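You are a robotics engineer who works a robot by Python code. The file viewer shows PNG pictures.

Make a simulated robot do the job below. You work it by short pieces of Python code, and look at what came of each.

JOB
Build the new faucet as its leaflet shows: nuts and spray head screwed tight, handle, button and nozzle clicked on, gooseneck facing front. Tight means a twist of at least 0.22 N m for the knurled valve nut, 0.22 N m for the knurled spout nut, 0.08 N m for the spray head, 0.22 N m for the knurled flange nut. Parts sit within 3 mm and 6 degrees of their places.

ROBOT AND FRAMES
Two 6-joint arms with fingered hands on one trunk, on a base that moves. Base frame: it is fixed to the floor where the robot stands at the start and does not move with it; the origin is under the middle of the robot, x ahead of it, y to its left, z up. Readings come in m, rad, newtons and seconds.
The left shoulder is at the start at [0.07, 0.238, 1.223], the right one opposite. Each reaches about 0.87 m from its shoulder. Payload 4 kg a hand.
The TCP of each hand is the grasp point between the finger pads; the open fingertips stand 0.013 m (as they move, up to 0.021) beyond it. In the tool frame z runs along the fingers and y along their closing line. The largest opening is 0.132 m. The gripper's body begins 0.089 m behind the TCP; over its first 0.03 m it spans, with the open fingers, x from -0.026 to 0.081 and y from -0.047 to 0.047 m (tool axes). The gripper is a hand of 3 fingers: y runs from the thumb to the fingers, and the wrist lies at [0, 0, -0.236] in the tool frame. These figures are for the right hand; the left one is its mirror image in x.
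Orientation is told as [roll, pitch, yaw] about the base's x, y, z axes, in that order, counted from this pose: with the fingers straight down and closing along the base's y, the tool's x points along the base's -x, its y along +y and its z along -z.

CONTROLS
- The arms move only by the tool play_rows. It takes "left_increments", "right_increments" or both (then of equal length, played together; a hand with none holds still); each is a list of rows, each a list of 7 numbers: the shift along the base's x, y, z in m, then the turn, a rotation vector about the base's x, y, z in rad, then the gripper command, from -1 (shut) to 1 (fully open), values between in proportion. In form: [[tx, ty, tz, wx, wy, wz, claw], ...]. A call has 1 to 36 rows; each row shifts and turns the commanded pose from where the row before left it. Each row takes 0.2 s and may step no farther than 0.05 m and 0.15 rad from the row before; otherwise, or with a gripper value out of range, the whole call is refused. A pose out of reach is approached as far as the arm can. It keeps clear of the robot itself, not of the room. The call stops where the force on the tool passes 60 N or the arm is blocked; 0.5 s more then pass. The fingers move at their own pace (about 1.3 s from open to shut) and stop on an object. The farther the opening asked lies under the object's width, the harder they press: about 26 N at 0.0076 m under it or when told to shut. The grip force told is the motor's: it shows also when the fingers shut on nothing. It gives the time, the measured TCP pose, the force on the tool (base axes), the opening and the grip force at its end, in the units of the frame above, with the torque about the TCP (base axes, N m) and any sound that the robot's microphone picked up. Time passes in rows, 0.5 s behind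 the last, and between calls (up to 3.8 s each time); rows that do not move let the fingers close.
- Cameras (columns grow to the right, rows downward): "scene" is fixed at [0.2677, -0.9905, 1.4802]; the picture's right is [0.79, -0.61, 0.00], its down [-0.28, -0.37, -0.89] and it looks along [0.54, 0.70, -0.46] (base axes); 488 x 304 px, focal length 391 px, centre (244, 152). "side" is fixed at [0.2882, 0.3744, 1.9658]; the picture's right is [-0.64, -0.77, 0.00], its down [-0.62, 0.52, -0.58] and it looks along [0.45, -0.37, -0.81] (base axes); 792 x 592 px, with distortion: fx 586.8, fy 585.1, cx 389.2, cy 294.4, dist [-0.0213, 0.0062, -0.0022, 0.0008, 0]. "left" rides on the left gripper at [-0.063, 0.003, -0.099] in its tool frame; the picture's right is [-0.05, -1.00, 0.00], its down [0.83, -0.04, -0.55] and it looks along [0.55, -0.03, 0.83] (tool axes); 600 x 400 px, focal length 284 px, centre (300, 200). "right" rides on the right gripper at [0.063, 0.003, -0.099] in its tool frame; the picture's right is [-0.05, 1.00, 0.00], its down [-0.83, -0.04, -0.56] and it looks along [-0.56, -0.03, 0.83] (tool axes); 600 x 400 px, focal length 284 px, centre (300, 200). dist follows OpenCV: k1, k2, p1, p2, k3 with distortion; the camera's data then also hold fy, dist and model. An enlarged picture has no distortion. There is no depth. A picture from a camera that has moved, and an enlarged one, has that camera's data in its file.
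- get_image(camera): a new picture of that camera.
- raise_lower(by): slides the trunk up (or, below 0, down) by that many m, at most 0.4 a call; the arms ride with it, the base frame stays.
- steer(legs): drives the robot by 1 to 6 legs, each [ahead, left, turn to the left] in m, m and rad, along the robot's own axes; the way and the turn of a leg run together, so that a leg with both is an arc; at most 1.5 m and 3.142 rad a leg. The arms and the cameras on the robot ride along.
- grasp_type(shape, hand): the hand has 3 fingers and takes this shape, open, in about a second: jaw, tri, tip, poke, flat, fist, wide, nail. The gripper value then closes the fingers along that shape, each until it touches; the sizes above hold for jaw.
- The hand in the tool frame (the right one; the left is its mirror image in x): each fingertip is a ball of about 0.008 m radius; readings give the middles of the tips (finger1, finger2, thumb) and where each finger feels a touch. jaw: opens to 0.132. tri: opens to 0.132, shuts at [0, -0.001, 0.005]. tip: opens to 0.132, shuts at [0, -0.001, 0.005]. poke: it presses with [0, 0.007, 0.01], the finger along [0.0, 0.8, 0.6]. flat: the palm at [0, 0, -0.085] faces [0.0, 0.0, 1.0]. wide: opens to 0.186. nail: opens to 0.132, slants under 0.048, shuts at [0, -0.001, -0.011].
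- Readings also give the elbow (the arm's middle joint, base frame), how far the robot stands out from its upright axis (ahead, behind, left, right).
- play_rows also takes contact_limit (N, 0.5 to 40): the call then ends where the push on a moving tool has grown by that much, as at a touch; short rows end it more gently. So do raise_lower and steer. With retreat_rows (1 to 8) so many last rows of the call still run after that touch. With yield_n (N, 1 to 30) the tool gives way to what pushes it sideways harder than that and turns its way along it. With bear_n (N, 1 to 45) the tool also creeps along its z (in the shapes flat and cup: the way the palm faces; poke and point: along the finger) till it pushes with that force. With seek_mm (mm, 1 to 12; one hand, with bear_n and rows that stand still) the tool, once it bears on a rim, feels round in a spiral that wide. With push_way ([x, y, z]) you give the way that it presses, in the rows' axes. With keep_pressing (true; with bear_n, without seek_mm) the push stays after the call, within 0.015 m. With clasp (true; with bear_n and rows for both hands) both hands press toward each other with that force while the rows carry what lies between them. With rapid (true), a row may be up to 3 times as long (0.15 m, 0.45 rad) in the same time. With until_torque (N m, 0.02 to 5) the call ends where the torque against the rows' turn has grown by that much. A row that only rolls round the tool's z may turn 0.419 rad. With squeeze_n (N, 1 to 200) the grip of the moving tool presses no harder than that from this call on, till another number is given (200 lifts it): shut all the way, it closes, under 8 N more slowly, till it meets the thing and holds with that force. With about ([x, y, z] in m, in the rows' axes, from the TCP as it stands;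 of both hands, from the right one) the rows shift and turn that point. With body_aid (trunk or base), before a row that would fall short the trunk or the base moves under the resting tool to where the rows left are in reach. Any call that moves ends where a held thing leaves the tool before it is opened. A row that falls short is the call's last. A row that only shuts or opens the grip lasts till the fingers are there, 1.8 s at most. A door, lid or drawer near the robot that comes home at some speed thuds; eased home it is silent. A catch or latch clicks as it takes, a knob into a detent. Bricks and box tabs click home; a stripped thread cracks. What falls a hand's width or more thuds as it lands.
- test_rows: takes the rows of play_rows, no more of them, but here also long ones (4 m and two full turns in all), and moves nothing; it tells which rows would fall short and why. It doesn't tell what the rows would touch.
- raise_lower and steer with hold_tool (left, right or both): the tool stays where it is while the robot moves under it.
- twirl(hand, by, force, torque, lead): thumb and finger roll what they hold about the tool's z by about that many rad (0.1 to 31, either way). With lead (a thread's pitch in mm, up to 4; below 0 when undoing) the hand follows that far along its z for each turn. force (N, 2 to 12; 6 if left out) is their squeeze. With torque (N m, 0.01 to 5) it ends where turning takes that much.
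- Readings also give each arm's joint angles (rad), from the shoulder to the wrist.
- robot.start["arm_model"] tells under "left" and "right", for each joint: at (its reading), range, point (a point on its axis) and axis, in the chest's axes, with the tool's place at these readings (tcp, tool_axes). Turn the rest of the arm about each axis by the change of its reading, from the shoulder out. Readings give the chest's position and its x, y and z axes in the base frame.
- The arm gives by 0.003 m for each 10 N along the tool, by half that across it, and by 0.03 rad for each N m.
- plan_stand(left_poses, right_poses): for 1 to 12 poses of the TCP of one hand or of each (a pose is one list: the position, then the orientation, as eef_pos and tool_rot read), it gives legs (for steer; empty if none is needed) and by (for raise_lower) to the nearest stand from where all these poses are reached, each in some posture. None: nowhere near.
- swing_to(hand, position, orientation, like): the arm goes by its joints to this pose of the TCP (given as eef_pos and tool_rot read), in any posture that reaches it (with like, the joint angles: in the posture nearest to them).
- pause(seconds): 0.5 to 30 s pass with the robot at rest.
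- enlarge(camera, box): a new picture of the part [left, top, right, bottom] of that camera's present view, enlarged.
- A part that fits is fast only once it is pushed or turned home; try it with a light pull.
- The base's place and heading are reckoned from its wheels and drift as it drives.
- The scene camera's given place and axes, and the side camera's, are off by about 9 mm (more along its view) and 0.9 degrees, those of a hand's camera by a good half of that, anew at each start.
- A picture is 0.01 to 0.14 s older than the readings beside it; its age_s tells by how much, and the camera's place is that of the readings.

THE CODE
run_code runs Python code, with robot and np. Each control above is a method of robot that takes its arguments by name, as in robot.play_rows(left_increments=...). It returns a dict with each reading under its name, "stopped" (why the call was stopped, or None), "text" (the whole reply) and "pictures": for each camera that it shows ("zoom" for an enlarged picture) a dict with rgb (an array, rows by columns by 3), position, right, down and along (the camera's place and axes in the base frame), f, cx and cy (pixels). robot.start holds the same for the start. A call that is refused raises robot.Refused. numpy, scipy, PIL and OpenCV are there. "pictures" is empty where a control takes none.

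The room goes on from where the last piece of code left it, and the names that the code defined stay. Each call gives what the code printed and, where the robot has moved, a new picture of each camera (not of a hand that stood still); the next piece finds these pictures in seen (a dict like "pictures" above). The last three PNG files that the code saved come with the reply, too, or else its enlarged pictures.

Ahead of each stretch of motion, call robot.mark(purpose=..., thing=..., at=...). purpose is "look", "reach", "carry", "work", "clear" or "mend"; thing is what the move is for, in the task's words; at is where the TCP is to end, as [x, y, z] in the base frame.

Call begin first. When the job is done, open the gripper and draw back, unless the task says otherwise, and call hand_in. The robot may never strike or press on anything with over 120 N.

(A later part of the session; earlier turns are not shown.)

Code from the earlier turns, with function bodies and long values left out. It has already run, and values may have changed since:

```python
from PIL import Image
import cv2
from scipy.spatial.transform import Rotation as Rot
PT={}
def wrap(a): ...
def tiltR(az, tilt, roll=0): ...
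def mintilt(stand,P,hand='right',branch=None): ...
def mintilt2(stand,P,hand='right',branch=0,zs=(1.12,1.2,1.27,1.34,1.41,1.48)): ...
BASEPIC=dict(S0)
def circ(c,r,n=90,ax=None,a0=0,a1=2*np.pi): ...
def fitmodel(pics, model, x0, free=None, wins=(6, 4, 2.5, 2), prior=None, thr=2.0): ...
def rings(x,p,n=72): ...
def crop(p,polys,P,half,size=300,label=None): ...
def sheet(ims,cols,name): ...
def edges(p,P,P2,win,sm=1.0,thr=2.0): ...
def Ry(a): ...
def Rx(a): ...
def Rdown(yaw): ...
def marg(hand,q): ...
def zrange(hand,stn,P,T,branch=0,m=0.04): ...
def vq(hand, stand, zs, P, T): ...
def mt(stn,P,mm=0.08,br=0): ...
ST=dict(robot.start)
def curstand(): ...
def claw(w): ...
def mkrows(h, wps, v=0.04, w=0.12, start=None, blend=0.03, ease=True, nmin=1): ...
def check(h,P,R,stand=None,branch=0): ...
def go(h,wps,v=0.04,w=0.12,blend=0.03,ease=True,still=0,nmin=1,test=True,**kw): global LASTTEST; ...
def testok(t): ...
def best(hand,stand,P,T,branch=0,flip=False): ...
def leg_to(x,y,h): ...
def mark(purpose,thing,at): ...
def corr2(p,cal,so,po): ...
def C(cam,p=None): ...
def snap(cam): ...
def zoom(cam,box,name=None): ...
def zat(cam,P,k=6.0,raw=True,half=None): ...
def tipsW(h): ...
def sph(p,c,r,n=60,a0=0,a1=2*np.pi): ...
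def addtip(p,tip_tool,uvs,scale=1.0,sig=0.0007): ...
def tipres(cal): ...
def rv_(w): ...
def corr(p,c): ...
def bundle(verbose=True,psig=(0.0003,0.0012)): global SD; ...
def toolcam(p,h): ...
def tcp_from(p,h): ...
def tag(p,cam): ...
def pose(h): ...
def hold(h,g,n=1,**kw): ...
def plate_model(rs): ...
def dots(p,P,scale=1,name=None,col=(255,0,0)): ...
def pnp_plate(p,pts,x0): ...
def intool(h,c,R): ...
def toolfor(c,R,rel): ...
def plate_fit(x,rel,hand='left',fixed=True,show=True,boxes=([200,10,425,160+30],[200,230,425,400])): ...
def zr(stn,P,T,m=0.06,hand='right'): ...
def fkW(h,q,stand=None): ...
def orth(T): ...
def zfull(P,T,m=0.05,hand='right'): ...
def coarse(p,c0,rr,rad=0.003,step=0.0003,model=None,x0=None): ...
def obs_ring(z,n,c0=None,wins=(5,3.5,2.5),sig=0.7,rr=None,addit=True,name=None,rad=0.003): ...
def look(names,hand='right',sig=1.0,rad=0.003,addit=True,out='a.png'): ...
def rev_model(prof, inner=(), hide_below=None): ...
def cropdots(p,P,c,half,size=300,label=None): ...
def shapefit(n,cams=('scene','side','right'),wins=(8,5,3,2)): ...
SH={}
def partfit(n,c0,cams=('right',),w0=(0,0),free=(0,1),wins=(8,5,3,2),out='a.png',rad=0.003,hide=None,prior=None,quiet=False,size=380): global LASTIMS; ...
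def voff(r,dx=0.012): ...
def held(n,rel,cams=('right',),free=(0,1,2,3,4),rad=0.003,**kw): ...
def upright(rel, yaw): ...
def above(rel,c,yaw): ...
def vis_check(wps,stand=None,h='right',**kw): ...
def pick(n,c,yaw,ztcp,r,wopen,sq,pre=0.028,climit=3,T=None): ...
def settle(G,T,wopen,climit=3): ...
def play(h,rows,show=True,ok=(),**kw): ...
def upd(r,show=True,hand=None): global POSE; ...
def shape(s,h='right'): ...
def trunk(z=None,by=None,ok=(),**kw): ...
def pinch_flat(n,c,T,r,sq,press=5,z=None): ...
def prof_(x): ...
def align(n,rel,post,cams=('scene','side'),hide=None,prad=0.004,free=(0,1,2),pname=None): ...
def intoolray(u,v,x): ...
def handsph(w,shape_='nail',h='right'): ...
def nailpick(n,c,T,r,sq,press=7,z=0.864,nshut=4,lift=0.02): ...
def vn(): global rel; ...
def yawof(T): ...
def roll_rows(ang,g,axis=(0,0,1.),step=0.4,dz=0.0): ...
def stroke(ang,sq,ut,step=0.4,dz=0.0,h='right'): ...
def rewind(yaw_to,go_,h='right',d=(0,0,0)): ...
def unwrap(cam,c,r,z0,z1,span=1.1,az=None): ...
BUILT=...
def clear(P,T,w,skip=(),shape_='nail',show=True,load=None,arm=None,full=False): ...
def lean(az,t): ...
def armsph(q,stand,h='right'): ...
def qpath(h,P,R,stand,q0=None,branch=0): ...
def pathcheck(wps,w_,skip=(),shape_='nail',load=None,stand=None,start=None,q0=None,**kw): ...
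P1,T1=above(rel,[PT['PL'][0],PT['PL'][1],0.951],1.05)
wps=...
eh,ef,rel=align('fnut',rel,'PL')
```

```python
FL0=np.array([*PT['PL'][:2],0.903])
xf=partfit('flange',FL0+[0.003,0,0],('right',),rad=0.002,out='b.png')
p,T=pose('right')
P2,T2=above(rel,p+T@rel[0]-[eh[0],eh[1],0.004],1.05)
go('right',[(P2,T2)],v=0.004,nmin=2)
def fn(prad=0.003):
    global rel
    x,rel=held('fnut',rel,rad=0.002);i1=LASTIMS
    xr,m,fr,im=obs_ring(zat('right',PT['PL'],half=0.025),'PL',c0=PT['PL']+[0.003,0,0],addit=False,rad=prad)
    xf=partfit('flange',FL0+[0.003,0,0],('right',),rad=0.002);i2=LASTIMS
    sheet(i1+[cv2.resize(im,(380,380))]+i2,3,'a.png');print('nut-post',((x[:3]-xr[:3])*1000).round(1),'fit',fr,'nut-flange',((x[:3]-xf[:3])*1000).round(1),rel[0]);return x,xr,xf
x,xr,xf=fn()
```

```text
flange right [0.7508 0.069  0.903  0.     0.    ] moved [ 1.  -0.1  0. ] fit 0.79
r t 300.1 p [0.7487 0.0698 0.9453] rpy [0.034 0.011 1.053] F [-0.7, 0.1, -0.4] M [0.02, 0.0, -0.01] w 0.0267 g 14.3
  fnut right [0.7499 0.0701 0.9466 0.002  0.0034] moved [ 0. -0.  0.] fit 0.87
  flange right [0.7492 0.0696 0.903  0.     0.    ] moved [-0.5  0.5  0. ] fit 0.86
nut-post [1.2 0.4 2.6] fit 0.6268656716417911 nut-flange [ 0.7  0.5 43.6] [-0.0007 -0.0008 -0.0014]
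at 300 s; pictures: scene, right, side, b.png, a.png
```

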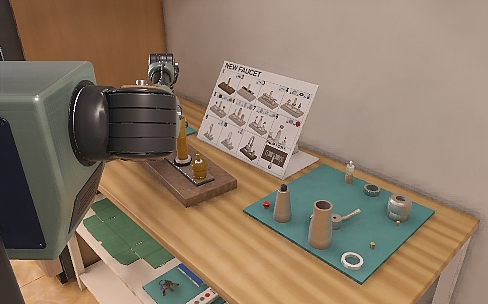

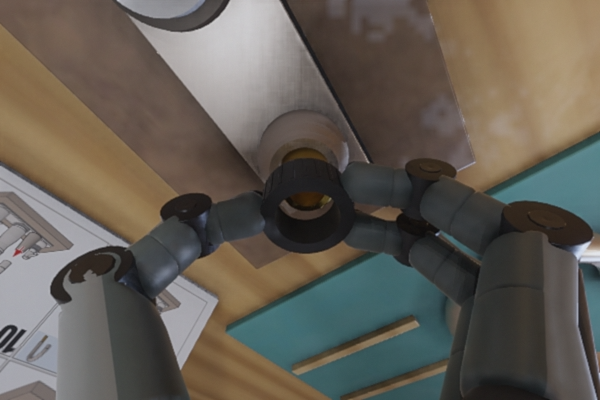

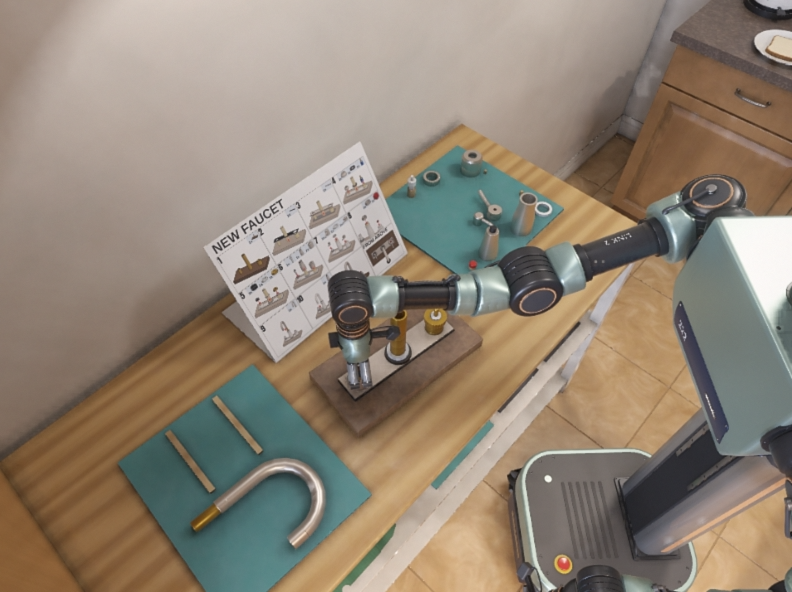

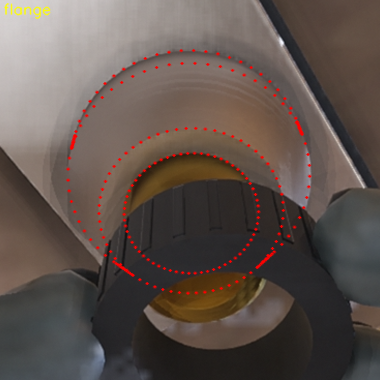

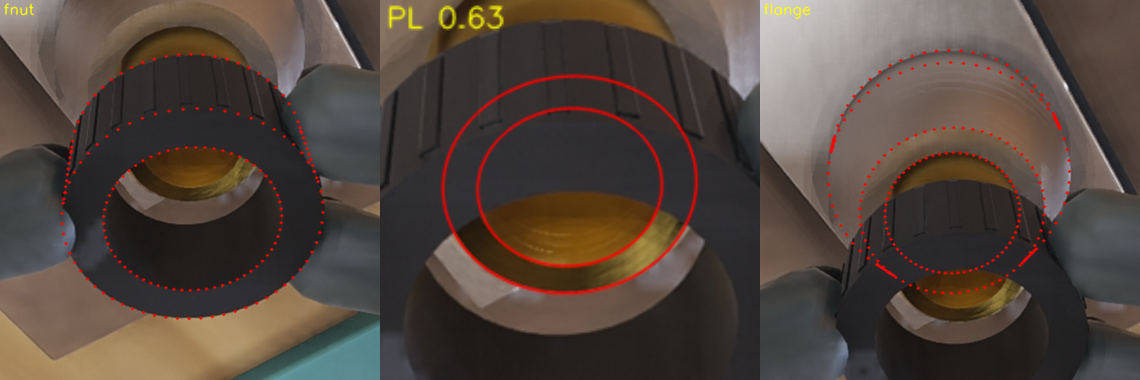

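```python
p,T=pose('right');d=np.array([-0.0008,-0.0003,0])
r=go('right',[(p+d+[0,0,-0.0015],T),(p+d+[0,0,-0.022],T)],v=0.003,blend=0.0005,contact_limit=5)
x,xr,xf=fn()
```

```text
r t 302.4 p [0.7481 0.0706 0.9281] rpy [0.032 0.01  1.051] F [0.0, 1.9, 0.8] M [0.01, 0.01, 0.02] w 0.0266 g 14.2
   STOP: stopped in row 9 (right hand): the force on the tool changed by as much as was asked 
  fnut right [ 0.7491  0.0709  0.9295  0.0051 -0.0019] moved [-0.1  0.1  0. ] fit 0.86
  flange right [0.7494 0.0703 0.903  0.     0.    ] moved [-0.3  1.2  0. ] fit 0.83
nut-post [  0.3   0.5 -14.6] fit 0.8357142857142857 nut-flange [-0.3  0.5 26.5] [-0.0007 -0.0007 -0.0014]
at 302 s; pictures: scene, right, side, a.png
```

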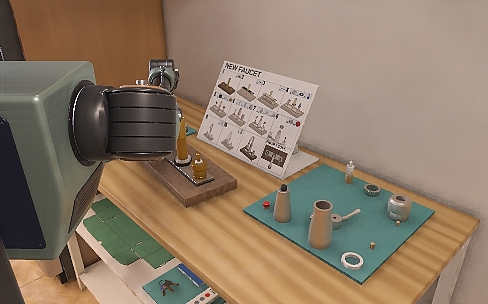

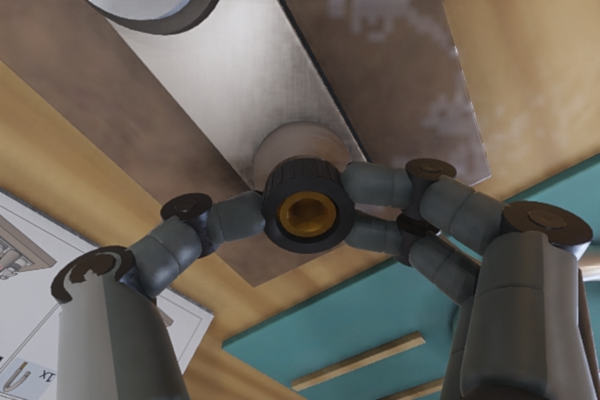

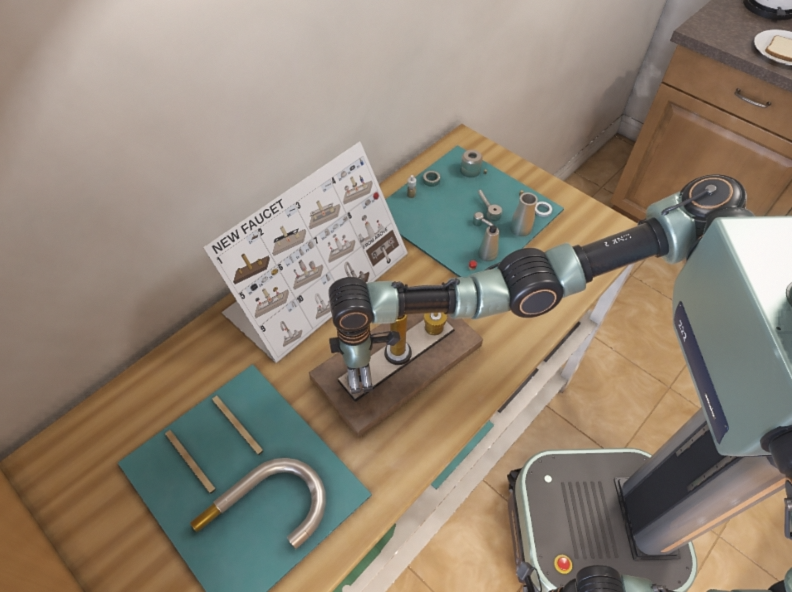

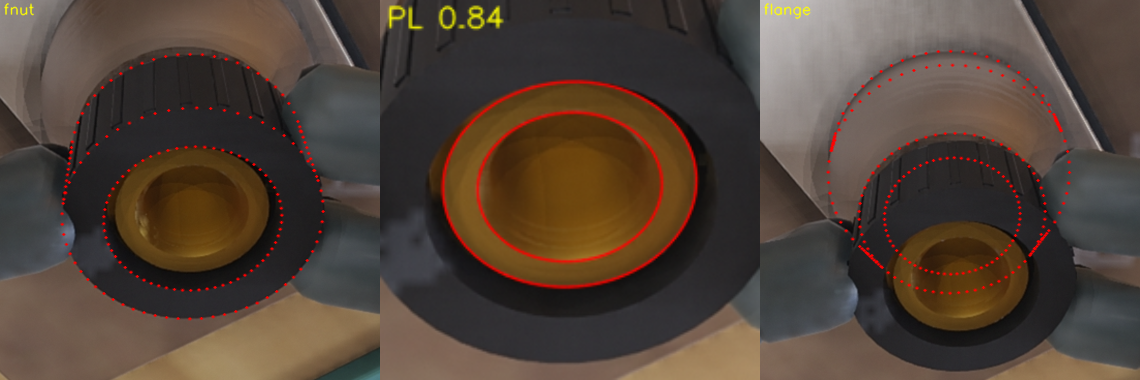

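```python
print([l for l in ST['text'].split('\n') if 'allow' in l],ST['right_joint angles'])
p,T=pose('right');mark('work','knurled flange nut',p+[0,0,-0.0045])
r=stroke(4.3,12,0.15,step=0.149,dz=-0.0018)
x,xr,xf=fn()
```

```text
["right joints allow a turn about the tool's z of: [4.538, -1.396]"] [1.124, -0.185, 0.0, 0.593, -0.047, -1.731, -1.56]
r t 308.6 p [0.7489 0.0678 0.928 ] rpy [0.032 0.013 3.032] F [-0.6, -1.2, 4.0] M [0.02, -0.02, 0.05] w 0.0276 g 12.0
   turned 4.30 None
  fnut right [ 0.7484  0.0692  0.9303 -0.0019 -0.0025] moved [0.2 0.6 0.9] fit 0.90
  flange right [0.748  0.0689 0.903  0.     0.    ] moved [-1.7 -0.2  0. ] fit 0.63
nut-post [  0.9  -0.3 -13.7] fit 0.5039370078740157 nut-flange [ 0.4  0.3 27.3] [-0.0006 -0.0013 -0.0023]
at 309 s; pictures: scene, right, side, a.png
```

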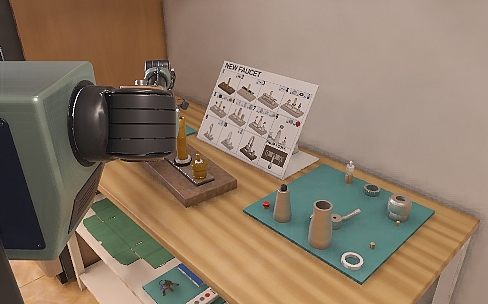

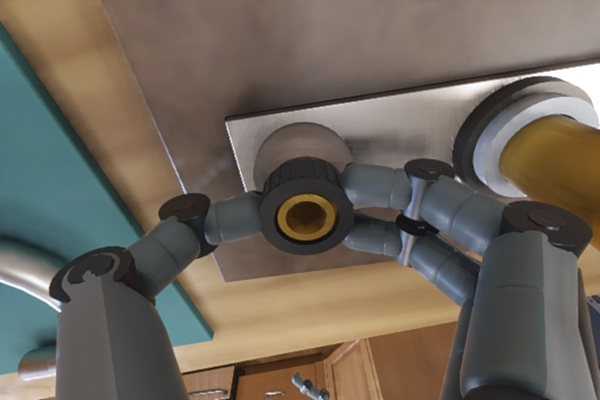

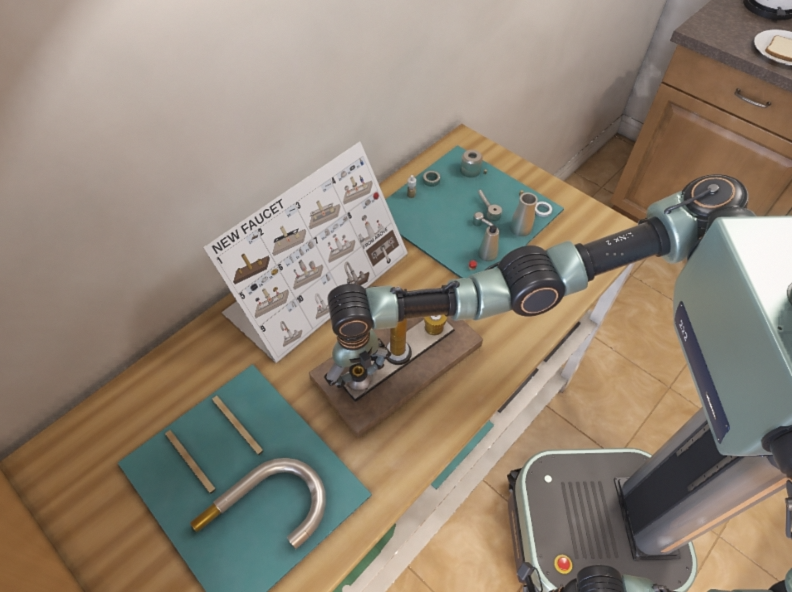

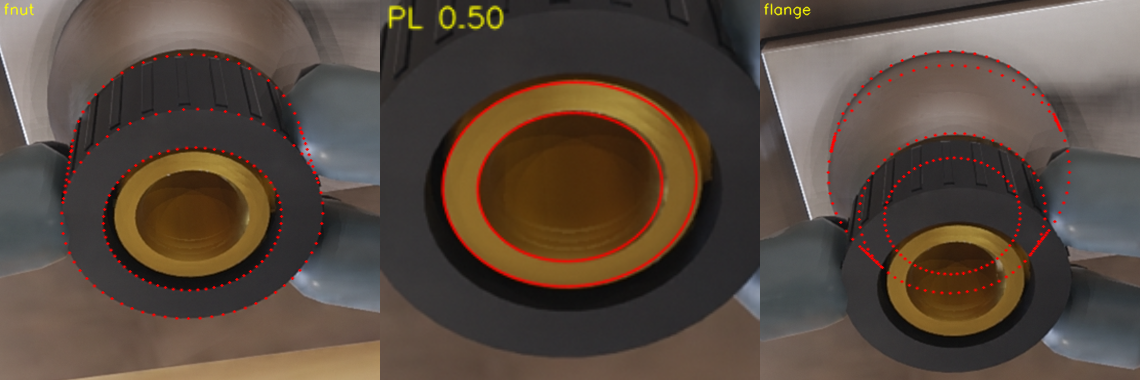

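```python
def rewind(yaw_to,go_,h='right',d=(0,0,0),level=True):
    p,T=pose(h);y=yawof(T);ang=(yaw_to-y)%(2*np.pi)
    rows=[[0,0,0,0,0,0,go_]]
    w0=Rot.from_matrix(Rdown(y)@T.T).as_rotvec()
    if level and np.linalg.norm(w0)>0.012: rows.append([0,0,0,*map(float,w0),go_])
    rr=roll_rows(ang,go_,step=0.41);rr[0][:3]=[float(a) for a in d]
    return play(h,rows+rr)
def depth_of(x,xr,H):
    # height of the part's top over the post's top, taking both as coaxial
    cam=C(BASEPIC['right'])['position'];a=x[:3]+[0,0,H];b=xr[:3];t=np.dot((a-cam)[:2],(b-cam)[:2])/np.dot((b-cam)[:2],(b-cam)[:2])
    return (a[2]-(cam[2]+t*(b[2]-cam[2])))*1000
GO=claw(0.041);print('top over post',depth_of(x,xr,0.0162))
for i in range(5):
    rewind(1.05,GO)
    r=stroke(4.3,13,0.12,step=0.4,dz=-0.0012)
    x,xr,xf=fn();print('top over post',depth_of(x,xr,0.0162))
    if r['stopped']: break
```

```text
top over post 1.2995924839818151
r t 312.9 p [0.7493 0.0688 0.925 ] rpy [-0.008  0.002  1.053] F [0.1, -1.2, 0.2] M [0.02, 0.02, 0.0] w 0.0385 g 0.1
r t 316.2 p [0.7483 0.0696 0.9242] rpy [ 0.    -0.     3.035] F [-0.5, 1.4, -0.1] M [0.04, 0.01, 0.06] w 0.0262 g 8.9
   turned 4.30 None
  fnut right [ 0.7483  0.0703  0.9287 -0.0035 -0.0033] moved [ 0.5 -0.7  2.1] fit 0.83
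  flange right [0.748  0.0699 0.903  0.     0.    ] moved [-1.7  0.9  0. ] fit 0.63
nut-post [  0.4  -0.2 -15.4] fit 0.5902777777777778 nut-flange [ 0.3  0.4 25.7] [-0.     -0.0007 -0.0044]
top over post 0.27595090055110294
r t 320.1 p [0.7483 0.0701 0.9231] rpy [-0.006 -0.002  1.054] F [0.9, 0.2, 0.0] M [0.0, 0.0, 0.02] w 0.0405 g 0.0
r t 323.9 p [0.748  0.0681 0.9225] rpy [ 0.003 -0.006  3.029] F [-0.7, 0.6, 1.0] M [0.02, 0.04, 0.01] w 0.0259 g 8.7
   turned 4.31 None
  fnut right [ 0.7475  0.0693  0.9267 -0.0022  0.0043] moved [-0.6  0.5 -0.3] fit 0.89
  flange right [0.7477 0.0688 0.903  0.     0.    ] moved [-2.1 -0.3  0. ] fit 0.80
nut-post [ -0.4  -0.  -17.3] fit 0.8611111111111112 nut-flange [-0.2  0.5 23.7] [-0.0006 -0.0011 -0.0042]
top over post -0.6326067225238541
r t 328.2 p [0.7478 0.0681 0.9223] rpy [-0.003 -0.002  1.051] F [-0.6, 0.5, 0.0] M [-0.02, 0.0, 0.04] w 0.0399 g 0.1
r t 331.5 p [0.7489 0.0682 0.9214] rpy [-0.    -0.001  3.034] F [1.3, 0.4, 0.5] M [-0.01, -0.01, 0.09] w 0.0248 g 12.9
   turned 4.30 None
  fnut right [ 0.7473  0.0695  0.9259 -0.0042  0.006 ] moved [-1.1  0.2  0.4] fit 0.77
  flange right [0.7479 0.0696 0.903  0.     0.    ] moved [-1.8  0.5  0. ] fit 0.67
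nut-post [ -0.4  -0.1 -18.1] fit 0.7013888888888888 nut-flange [-0.7 -0.1 22.9] [-0.0018 -0.0012 -0.0045]
top over post -1.5313005623294185
r t 335.2 p [0.7478 0.0697 0.9205] rpy [-0.004 -0.003  1.05 ] F [0.6, -0.1, 0.2] M [0.02, 0.0, -0.02] w 0.0408 g 0.1
r t 338.4 p [0.7476 0.0673 0.921 ] rpy [-0.004 -0.005 -1.667] F [-2.1, -2.9, 0.4] M [0.1, -0.02, 0.0] w 0.0213 g 13.5
   STOP: stopped in row 10 (right hand): the torque grew by the amount asked 
   turned 2.72 stopped in row 10 (right hand): the torque grew by the amount asked; the commanded pose is now the measured one
  fnut right [ 0.7478  0.0685  0.9262 -0.0029  0.0024] moved [1.5 2.8 0.7] fit 0.74
  flange right [0.748 0.069 0.903 0.    0.   ] moved [-1.7 -0.1  0. ] fit 0.71
nut-post [  0.3   0.4 -17.9] fit 0.5118110236220472 nut-flange [-0.3 -0.5 23.2] [ 0.0012  0.0001 -0.0052]
top over post -2.233651808817183
at 338 s; pictures: scene, right, side, a.png
```

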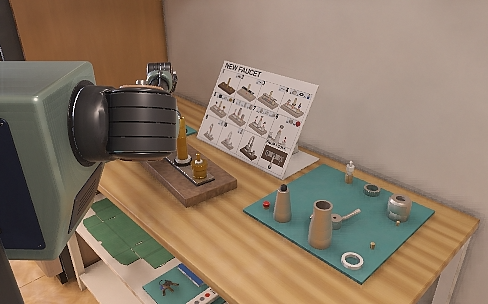

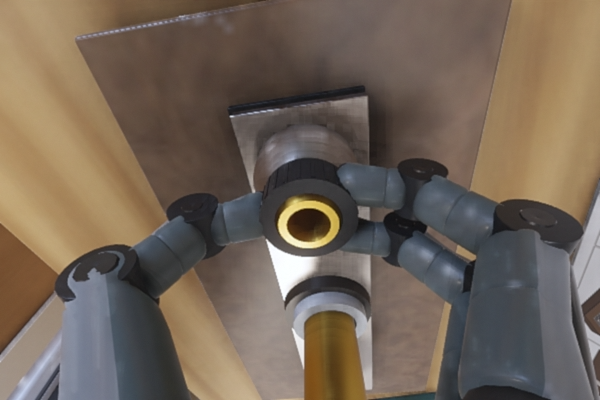

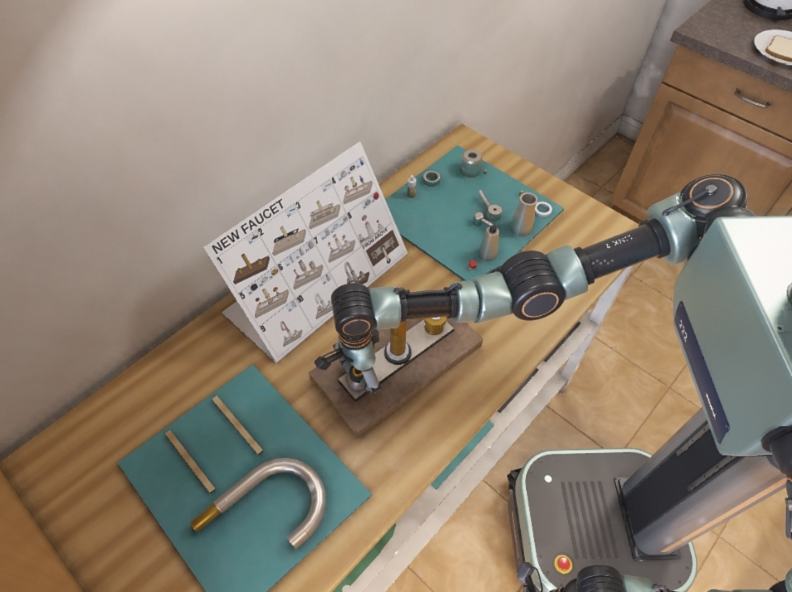

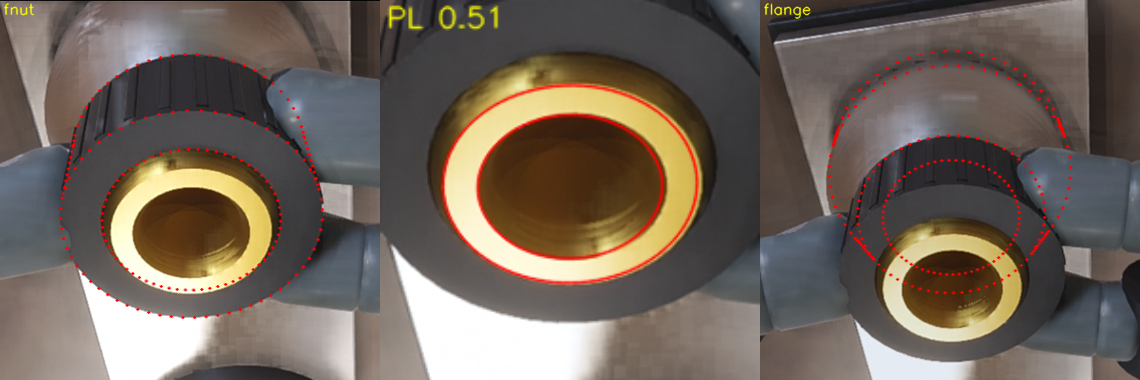

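```python
u1,a0=unwrap('right',x[:3],0.018,0,0.018);U=[u1]
y0=yawof(pose('right')[1])
r=play('right',[[0,0,0,0,0,0,-1.]]+roll_rows(-0.36,-1,step=0.04),squeeze_n=24,until_torque=0.3,ok=('torque',))
print(y0-yawof(pose('right')[1]),ST['right_fingertips'],ST['right_touch'])
x,xr,xf=fn();print('top over post',depth_of(x,xr,0.0162))
U.append(unwrap('right',x[:3],0.018,0,0.018,az=a0)[0]);Image.fromarray(np.clip(np.vstack(U)*2.0,0,255).astype(np.uint8)).save('b.png')
```

```text
r t 340.8 p [0.7452 0.0662 0.9193] rpy [-0.001 -0.003 -2.018] F [-6.5, -12.2, -0.3] M [0.19, -0.09, 0.25] w 0.0173 g 24.7
0.35114990905700294 [[0.0118, 0.0182, -0.0119], [-0.0126, 0.0099, -0.013], [0.0007, -0.0187, -0.0128]] [[0.0106, 0.016, -0.0115], [-0.0106, 0.009, -0.0122], [0.0014, -0.016, -0.0133]]
  fnut right [ 0.747   0.0678  0.9265 -0.0036  0.0007] moved [1.3 0.6 2.1] fit 0.72
  flange right [0.7485 0.069  0.903  0.     0.    ] moved [-1.3 -0.1  0. ] fit 0.67
nut-post [ -1.1  -0.3 -17.5] fit 0.42657342657342656 nut-flange [-1.4 -1.1 23.5] [ 0.0022  0.001  -0.0073]
top over post -0.3578659657099692
at 341 s; pictures: scene, right, side, a.png, b.png
```

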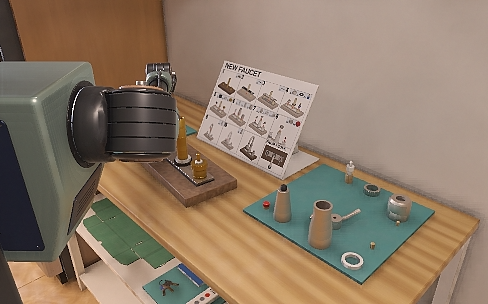

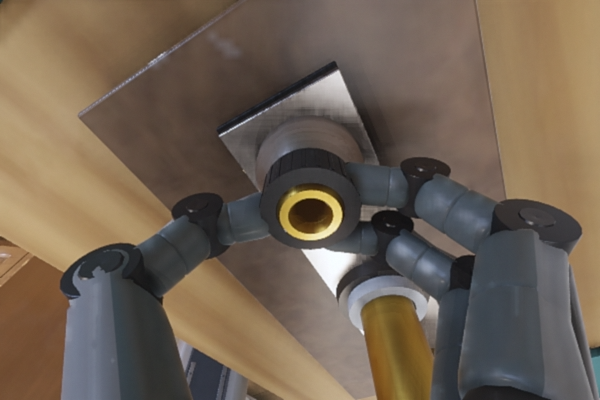

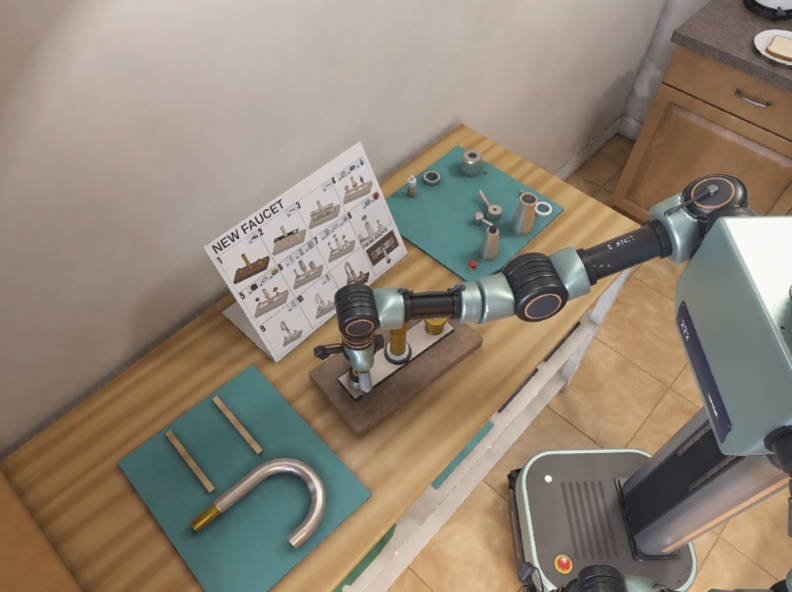

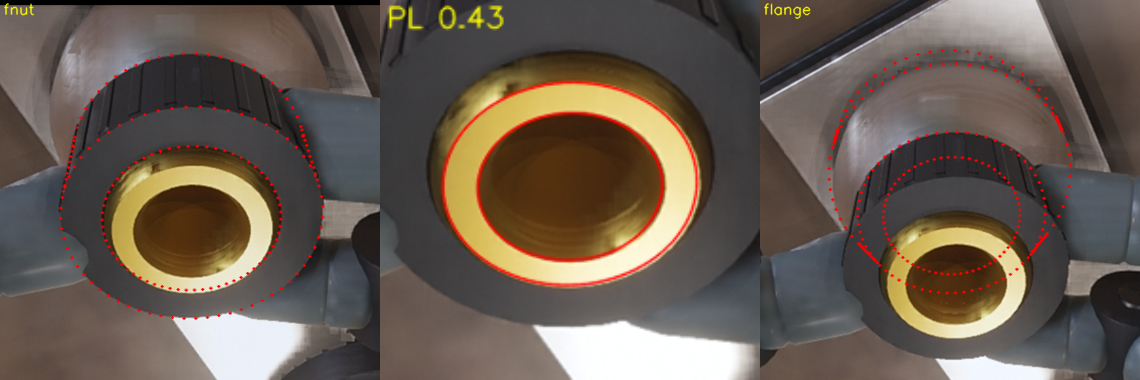

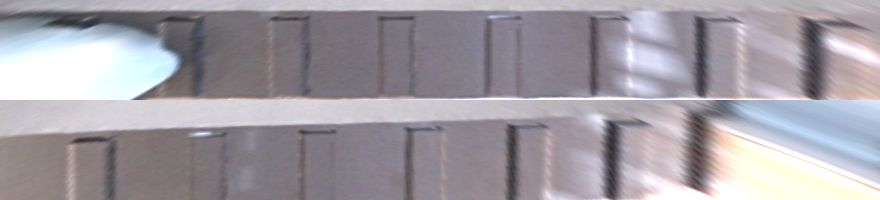

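```python
hold('right',GO,1)
p,T=pose('right');rel=intool('right',[0.7483,0.0688,0.9255],np.eye(3))
x,xr,xf=fn();print('top over post',depth_of(x,xr,0.0162))
u1,a0=unwrap('right',x[:3],0.018,0,0.018,az=a0);U.append(u1)
Tn=Rdown(yawof(T));tgt=np.array([x[0],x[1],x[2]-0.0015])-Tn@[-0.0005,-0.0005,0];print(tgt-p)
```

```text
r t 343.1 p [0.747  0.0648 0.9185] rpy [ 0.002 -0.005 -2.022] F [-0.6, -0.1, 0.2] M [-0.04, 0.0, 0.02] w 0.0409 g 0.0
  fnut right [ 0.7477  0.0673  0.9251 -0.0003  0.0059] moved [-0.6 -1.5 -0.4] fit 0.69
  flange right [0.748  0.0682 0.903  0.     0.    ] moved [-1.7 -0.9  0. ] fit 0.69
nut-post [ -0.2  -0.4 -18.9] fit 0.993006993006993 nut-flange [-0.4 -1.  22.1] [ 0.0024 -0.0005 -0.0066]
top over post -2.1573435299635513
[0.0013 0.0026 0.0051]
at 343 s; pictures: scene, right, side, a.png
```

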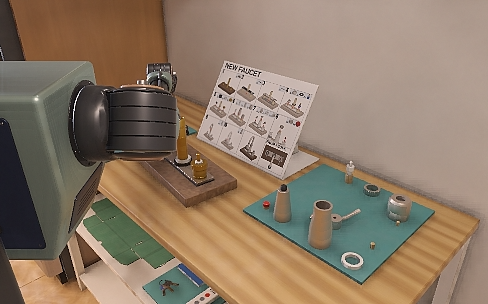

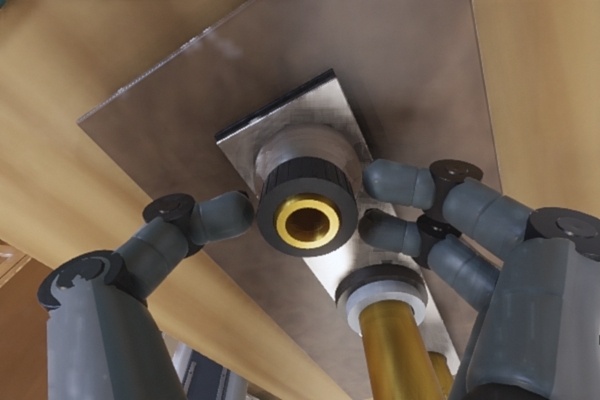

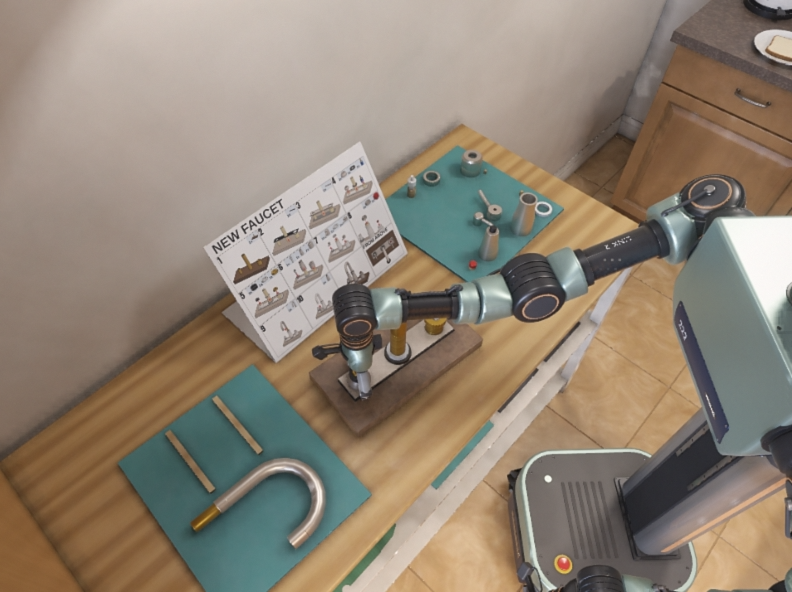

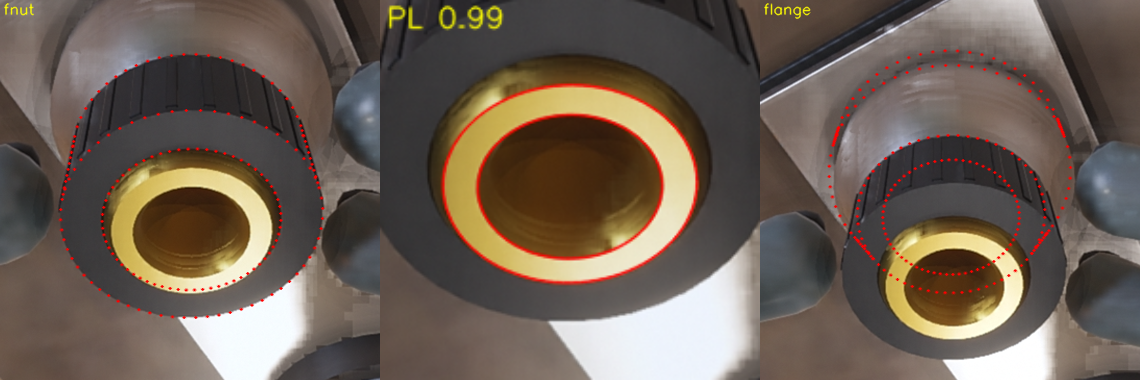

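```python
go('right',[(tgt-[0,0.0005,0.001],Tn)],v=0.005,nmin=2)
rel=intool('right',[0.7477,0.0675,0.9251],np.eye(3));x,xr,xf=fn()
U=[unwrap('right',x[:3],0.018,0,0.018,az=a0)[0]]
hold('right',-1,1,squeeze_n=20);print(ST['right_fingertips'],ST['right_touch'])
y0=yawof(pose('right')[1])
r=play('right',roll_rows(-0.24,-1,step=0.03),until_torque=0.33,ok=('torque',))
print(y0-yawof(pose('right')[1]),ST['right_fingertips'],ST['right_touch'])
x,xr,xf=fn();print('top over post',depth_of(x,xr,0.0162))
U.append(unwrap('right',x[:3],0.018,0,0.018,az=a0)[0]);Image.fromarray(np.clip(np.vstack(U)*2.0,0,255).astype(np.uint8)).save('b.png')
```

```text
r t 344.4 p [0.7487 0.0709 0.9232] rpy [-0.007 -0.005 -2.028] F [0.7, 0.3, -0.5] M [0.01, 0.0, 0.02] w 0.0409 g 0.1
  fnut right [0.7468 0.0687 0.9242 0.0007 0.0051] moved [-0.9  1.2 -0.9] fit 0.65
  flange right [0.7488 0.0693 0.903  0.     0.    ] moved [-1.   0.2  0. ] fit 0.67
nut-post [ -0.6  -1.1 -19.9] fit 0.8391608391608392 nut-flange [-1.9 -0.6 21.2] [-0.0028 -0.0007 -0.0009]
r t 345.7 p [0.7489 0.0725 0.9237] rpy [-0.007 -0.005 -2.03 ] F [1.2, 0.2, -0.2] M [-0.06, -0.03, -0.05] w 0.0277 g 20.6
[[0.0117, 0.02, -0.011], [-0.0117, 0.0216, -0.0106], [-0.0001, -0.0241, -0.013]] [[0.007, 0.0143, -0.006], [-0.0078, 0.0164, -0.0069], [-0.0019, -0.0174, -0.0113]]
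r t 348.8 p [0.7508 0.071  0.9235] rpy [-0.004 -0.002 -2.254] F [3.5, 2.5, 0.1] M [0.0, -0.01, 0.3] w 0.0244 g 19.6
0.22431951144128526 [[0.0123, 0.0172, -0.0107], [-0.0117, 0.0216, -0.0106], [0.0006, -0.0232, -0.0122]] [[0.0075, 0.013, -0.0048], [-0.0102, 0.0163, -0.0093], [-0.0028, -0.0182, -0.0091]]
  fnut right [ 0.7475  0.0682  0.9248 -0.0011  0.0061] moved [-1.  -1.1  0.3] fit 0.77
  flange right [0.7483 0.0692 0.903  0.     0.    ] moved [-1.5  0.1  0. ] fit 0.64
nut-post [ -0.4  -0.5 -19.2] fit 0.9375 nut-flange [-0.8 -1.  21.8] [-0.0043 -0.0008 -0.0012]
top over post -2.2805138057868657
at 349 s; pictures: scene, right, side, a.png, b.png
```

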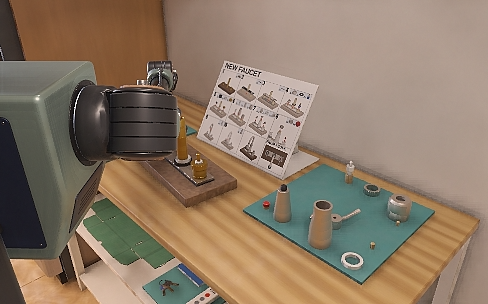

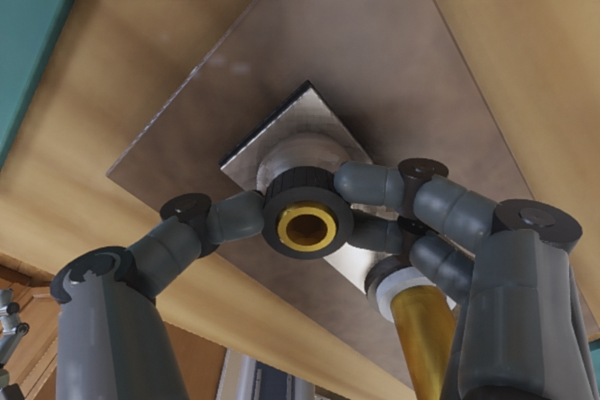

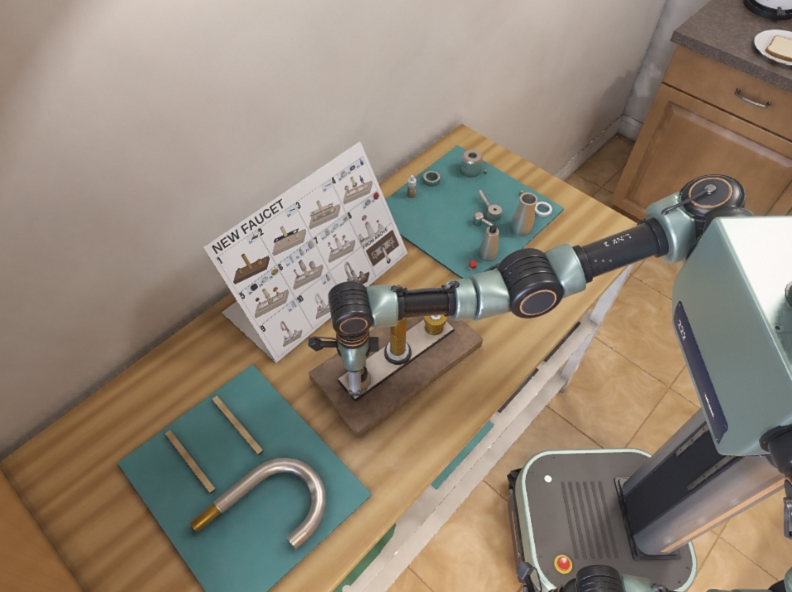

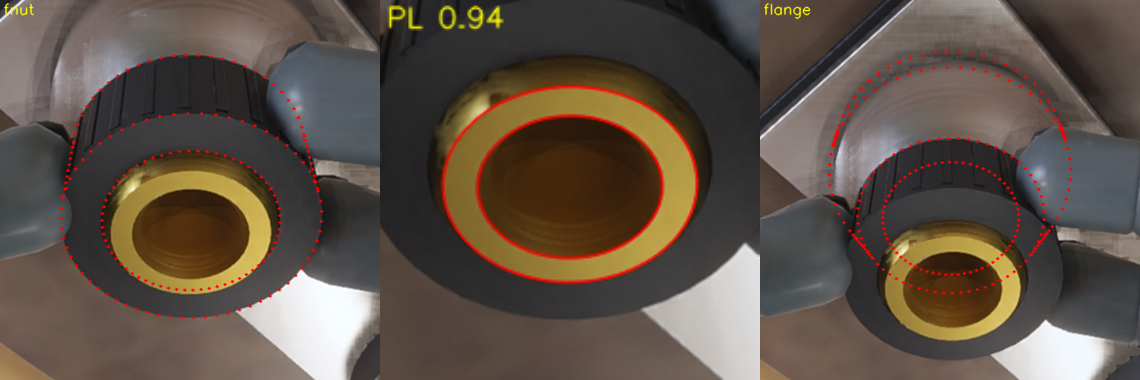

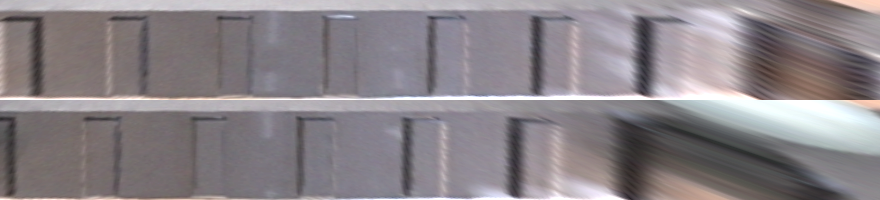

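```python
BUILT['PL']=(np.array([*PT['PL'][:2],0.903]),np.array([[.024,0],[.018,.022],[.018,.039],[.012,.039],[.012,.041]]))
c=SH['pump'][0][:3].copy()
for t in(0.1,0.13,0.16,0.2):
    T=lean(0.16,t)@Rdown(0.16);print(t,[round(best('right',curstand(),np.array([c[0],c[1],z])+T@[0,0,0.0115],T),2) for z in(0.9165,0.95,0.99)])
TP=lean(0.16,0.15)@Rdown(0.16)
G=np.array([c[0],c[1],0.9165])+TP@[0,-0.0017,0.0115];print(G)
p,T=pose('right');GP=claw(0.034)
wps=[([p[0],p[1],0.975],Rdown(-2.1),GO),([0.80,0.072,1.0],lean(1.0,0.14)@Rdown(-1.6),GO),([0.858,-0.015,1.0],lean(0.9,0.2)@Rdown(-1.0),GP),([0.895,-0.16,0.97],lean(0.8,0.28)@Rdown(-0.4),GP),([0.95,-0.33,0.97],lean(0.3,0.24)@Rdown(0.1),GP),(G+[-0.03,0,0.06],TP,GP),(G+[0,0,0.038],TP,GP)]
rows=pathcheck(wps,0.04,v=0.04,w=0.14,blend=0.012)
```

```text
0.1 [np.float64(0.03), np.float64(0.16), np.float64(0.23)]
0.13 [np.float64(0.18), np.float64(0.27), np.float64(0.32)]
0.16 [np.float64(0.28), np.float64(0.36), np.float64(0.33)]
0.2 [np.float64(0.39), np.float64(0.43), np.float64(0.34)]
[ 1.1078 -0.3839  0.9051]
25 rows; margins [0.14, 0.19, 0.19, 0.21, 0.22, 0.24, 0.23, 0.19, 0.15, 0.12, 0.1, 0.07, 0.04, 0.03, 0.04, 0.06, 0.06, 0.08, 0.13, 0.2, 0.25, 0.24, 0.24, 0.26, 0.35, 0.34] q [ 0.92  0.79  0.    0.69  0.43 -1.6  -1.43] maxdq [0.17 0.15 0.   0.25 0.13 0.08 0.19]
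  clear PL:0 PL:7 PL:36 PL:41 PL:47 PL:53 PL:58 PM:38 PM:19 PM:15 PM:30 PM:52 PM:44 PM:54 PM:80 leaflet:84 leaflet:79 body:65 body:67 leaflet:74 leaflet:71 leaflet:64 pump:66 pump:45 pump:28 pump:21
at 349 s; pictures: none, as the robot has not moved
```

```python
TP=lean(0.16,0.13)@Rdown(0.16)
G=np.array([c[0],c[1],0.9165])+TP@[0,-0.0017,0.0115]
mark('clear','knurled flange nut',[p[0],p[1],0.975])
hold('right',GO,1)
p,T=pose('right')
wps=[([p[0]-0.001,p[1],0.975],Rdown(-2.1),GO),([0.81,0.072,1.0],lean(1.0,0.17)@Rdown(-1.5),GO),([0.872,-0.015,1.0],lean(0.9,0.22)@Rdown(-0.8),GP),([0.90,-0.16,0.97],lean(0.8,0.31)@Rdown(-0.3),GP),([0.95,-0.33,0.97],lean(0.3,0.24)@Rdown(0.1),GP),(G+[-0.03,0,0.06],TP,GP),(G+[0,0,0.036],TP,GP)]
rows=pathcheck(wps,0.04,v=0.04,w=0.14,blend=0.012)
mark('reach','pump',G)
go('right',wps,v=0.04,w=0.14,blend=0.012)
x=partfit('pump',c,('right',),rad=0.004,hide=0.028);i1=LASTIMS
x2=partfit('pump',c,('scene','side'),rad=0.002,hide=0.028);sheet(i1+LASTIMS,3,'a.png')
```

```text
r t 350.9 p [0.7514 0.0713 0.9235] rpy [-0.002 -0.006 -2.25 ] F [-0.2, 0.3, -0.9] M [-0.02, -0.04, 0.01] w 0.0412 g 0.0
25 rows; margins [0.1, 0.18, 0.19, 0.21, 0.22, 0.24, 0.27, 0.24, 0.21, 0.18, 0.16, 0.14, 0.1, 0.07, 0.07, 0.09, 0.09, 0.1, 0.13, 0.2, 0.25, 0.23, 0.22, 0.25, 0.34, 0.27] q [ 0.97  0.78  0.    0.62  0.4  -1.6  -1.45] maxdq [0.19 0.15 0.   0.27 0.15 0.09 0.2 ]
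  clear PL:0 PL:8 PL:36 PL:40 PL:45 PL:50 PL:57 PM:48 PM:30 PM:23 PM:31 PM:49 PM:50 PM:48 PM:70 leaflet:83 leaflet:79 body:67 body:65 leaflet:72 leaflet:72 leaflet:63 leaflet:66 pump:45 pump:27 pump:20
r t 357.1 p [ 1.1039 -0.3837  0.9413] rpy [ 0.001 -0.124  0.144] F [0.4, 0.6, 0.5] M [0.02, 0.02, -0.01] w 0.0344 g 0.1
  pump right [ 1.1044 -0.3831  0.8693  0.      0.    ] moved [-1.4 -0.6  0. ] fit 0.84
  pump scene+side [ 1.106  -0.3825  0.8693  0.      0.    ] moved [ 0.2 -0.   0. ] fit 0.80
at 357 s; pictures: scene, right, side, a.png
```

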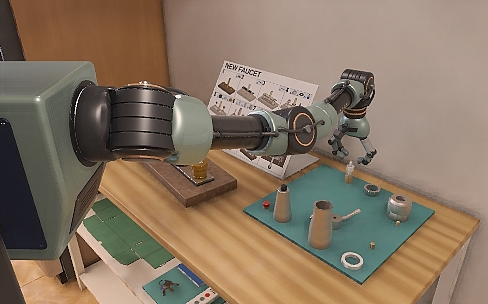

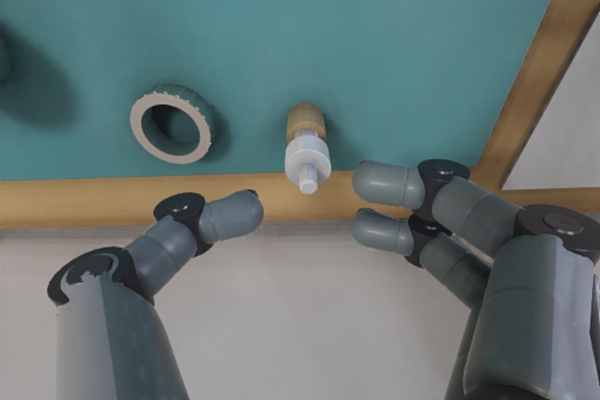

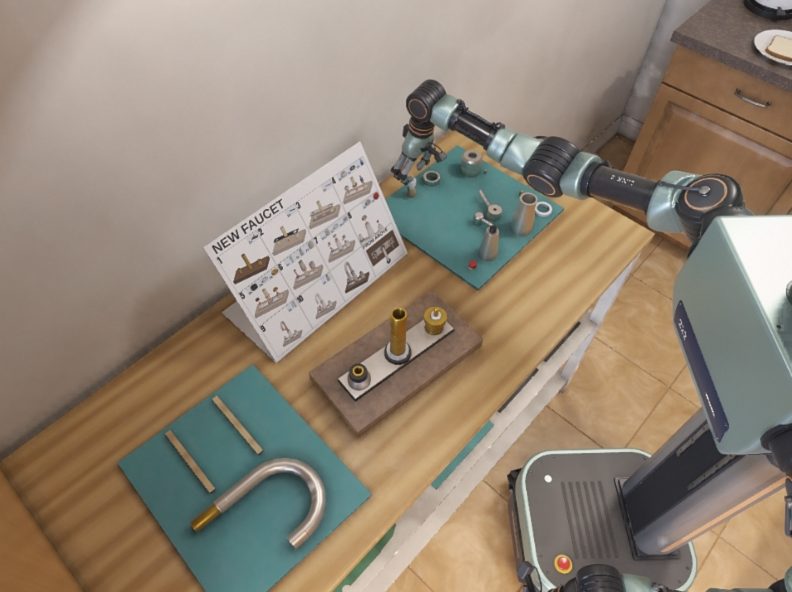

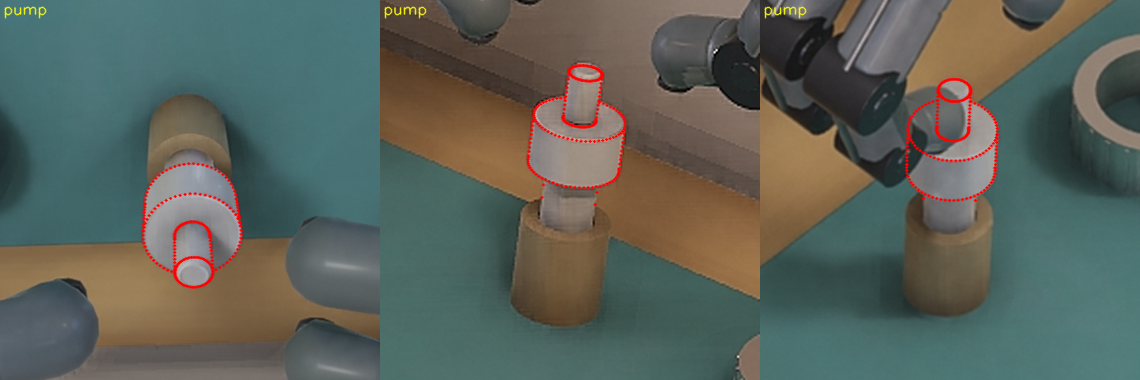

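```python
c=x[:3].copy();want=np.array([-0.0003,0.001,-0.0115])
G=np.array([c[0],c[1],0.9165])-TP@want;p,_=pose('right')
go('right',[([G[0],G[1],p[2]-0.012],TP),(G,TP)],v=0.01,blend=0.002)
x=partfit('pump',c,('right',),rad=0.003,hide=0.028,free=(0,1,2))
print('collar in tool',intool('right',x[:3]+[0,0,0.0472],np.eye(3))[0],ST['right_fingertips'])
```

```text
r t 358.7 p [ 1.1065 -0.3832  0.9056] rpy [-0.004 -0.127  0.158] F [0.5, -0.6, -0.9] M [0.0, 0.0, -0.01] w 0.0344 g 0.1
  pump right [ 1.1049 -0.3821  0.8705  0.      0.    ] moved [0.6 1.  1.2] fit 0.77
collar in tool [-0.0001  0.0013 -0.0122] [[0.0126, 0.0244, -0.0108], [-0.0114, 0.0262, -0.01], [0.0, -0.0264, -0.011]]
at 359 s; pictures: scene, right, side, a.png
```

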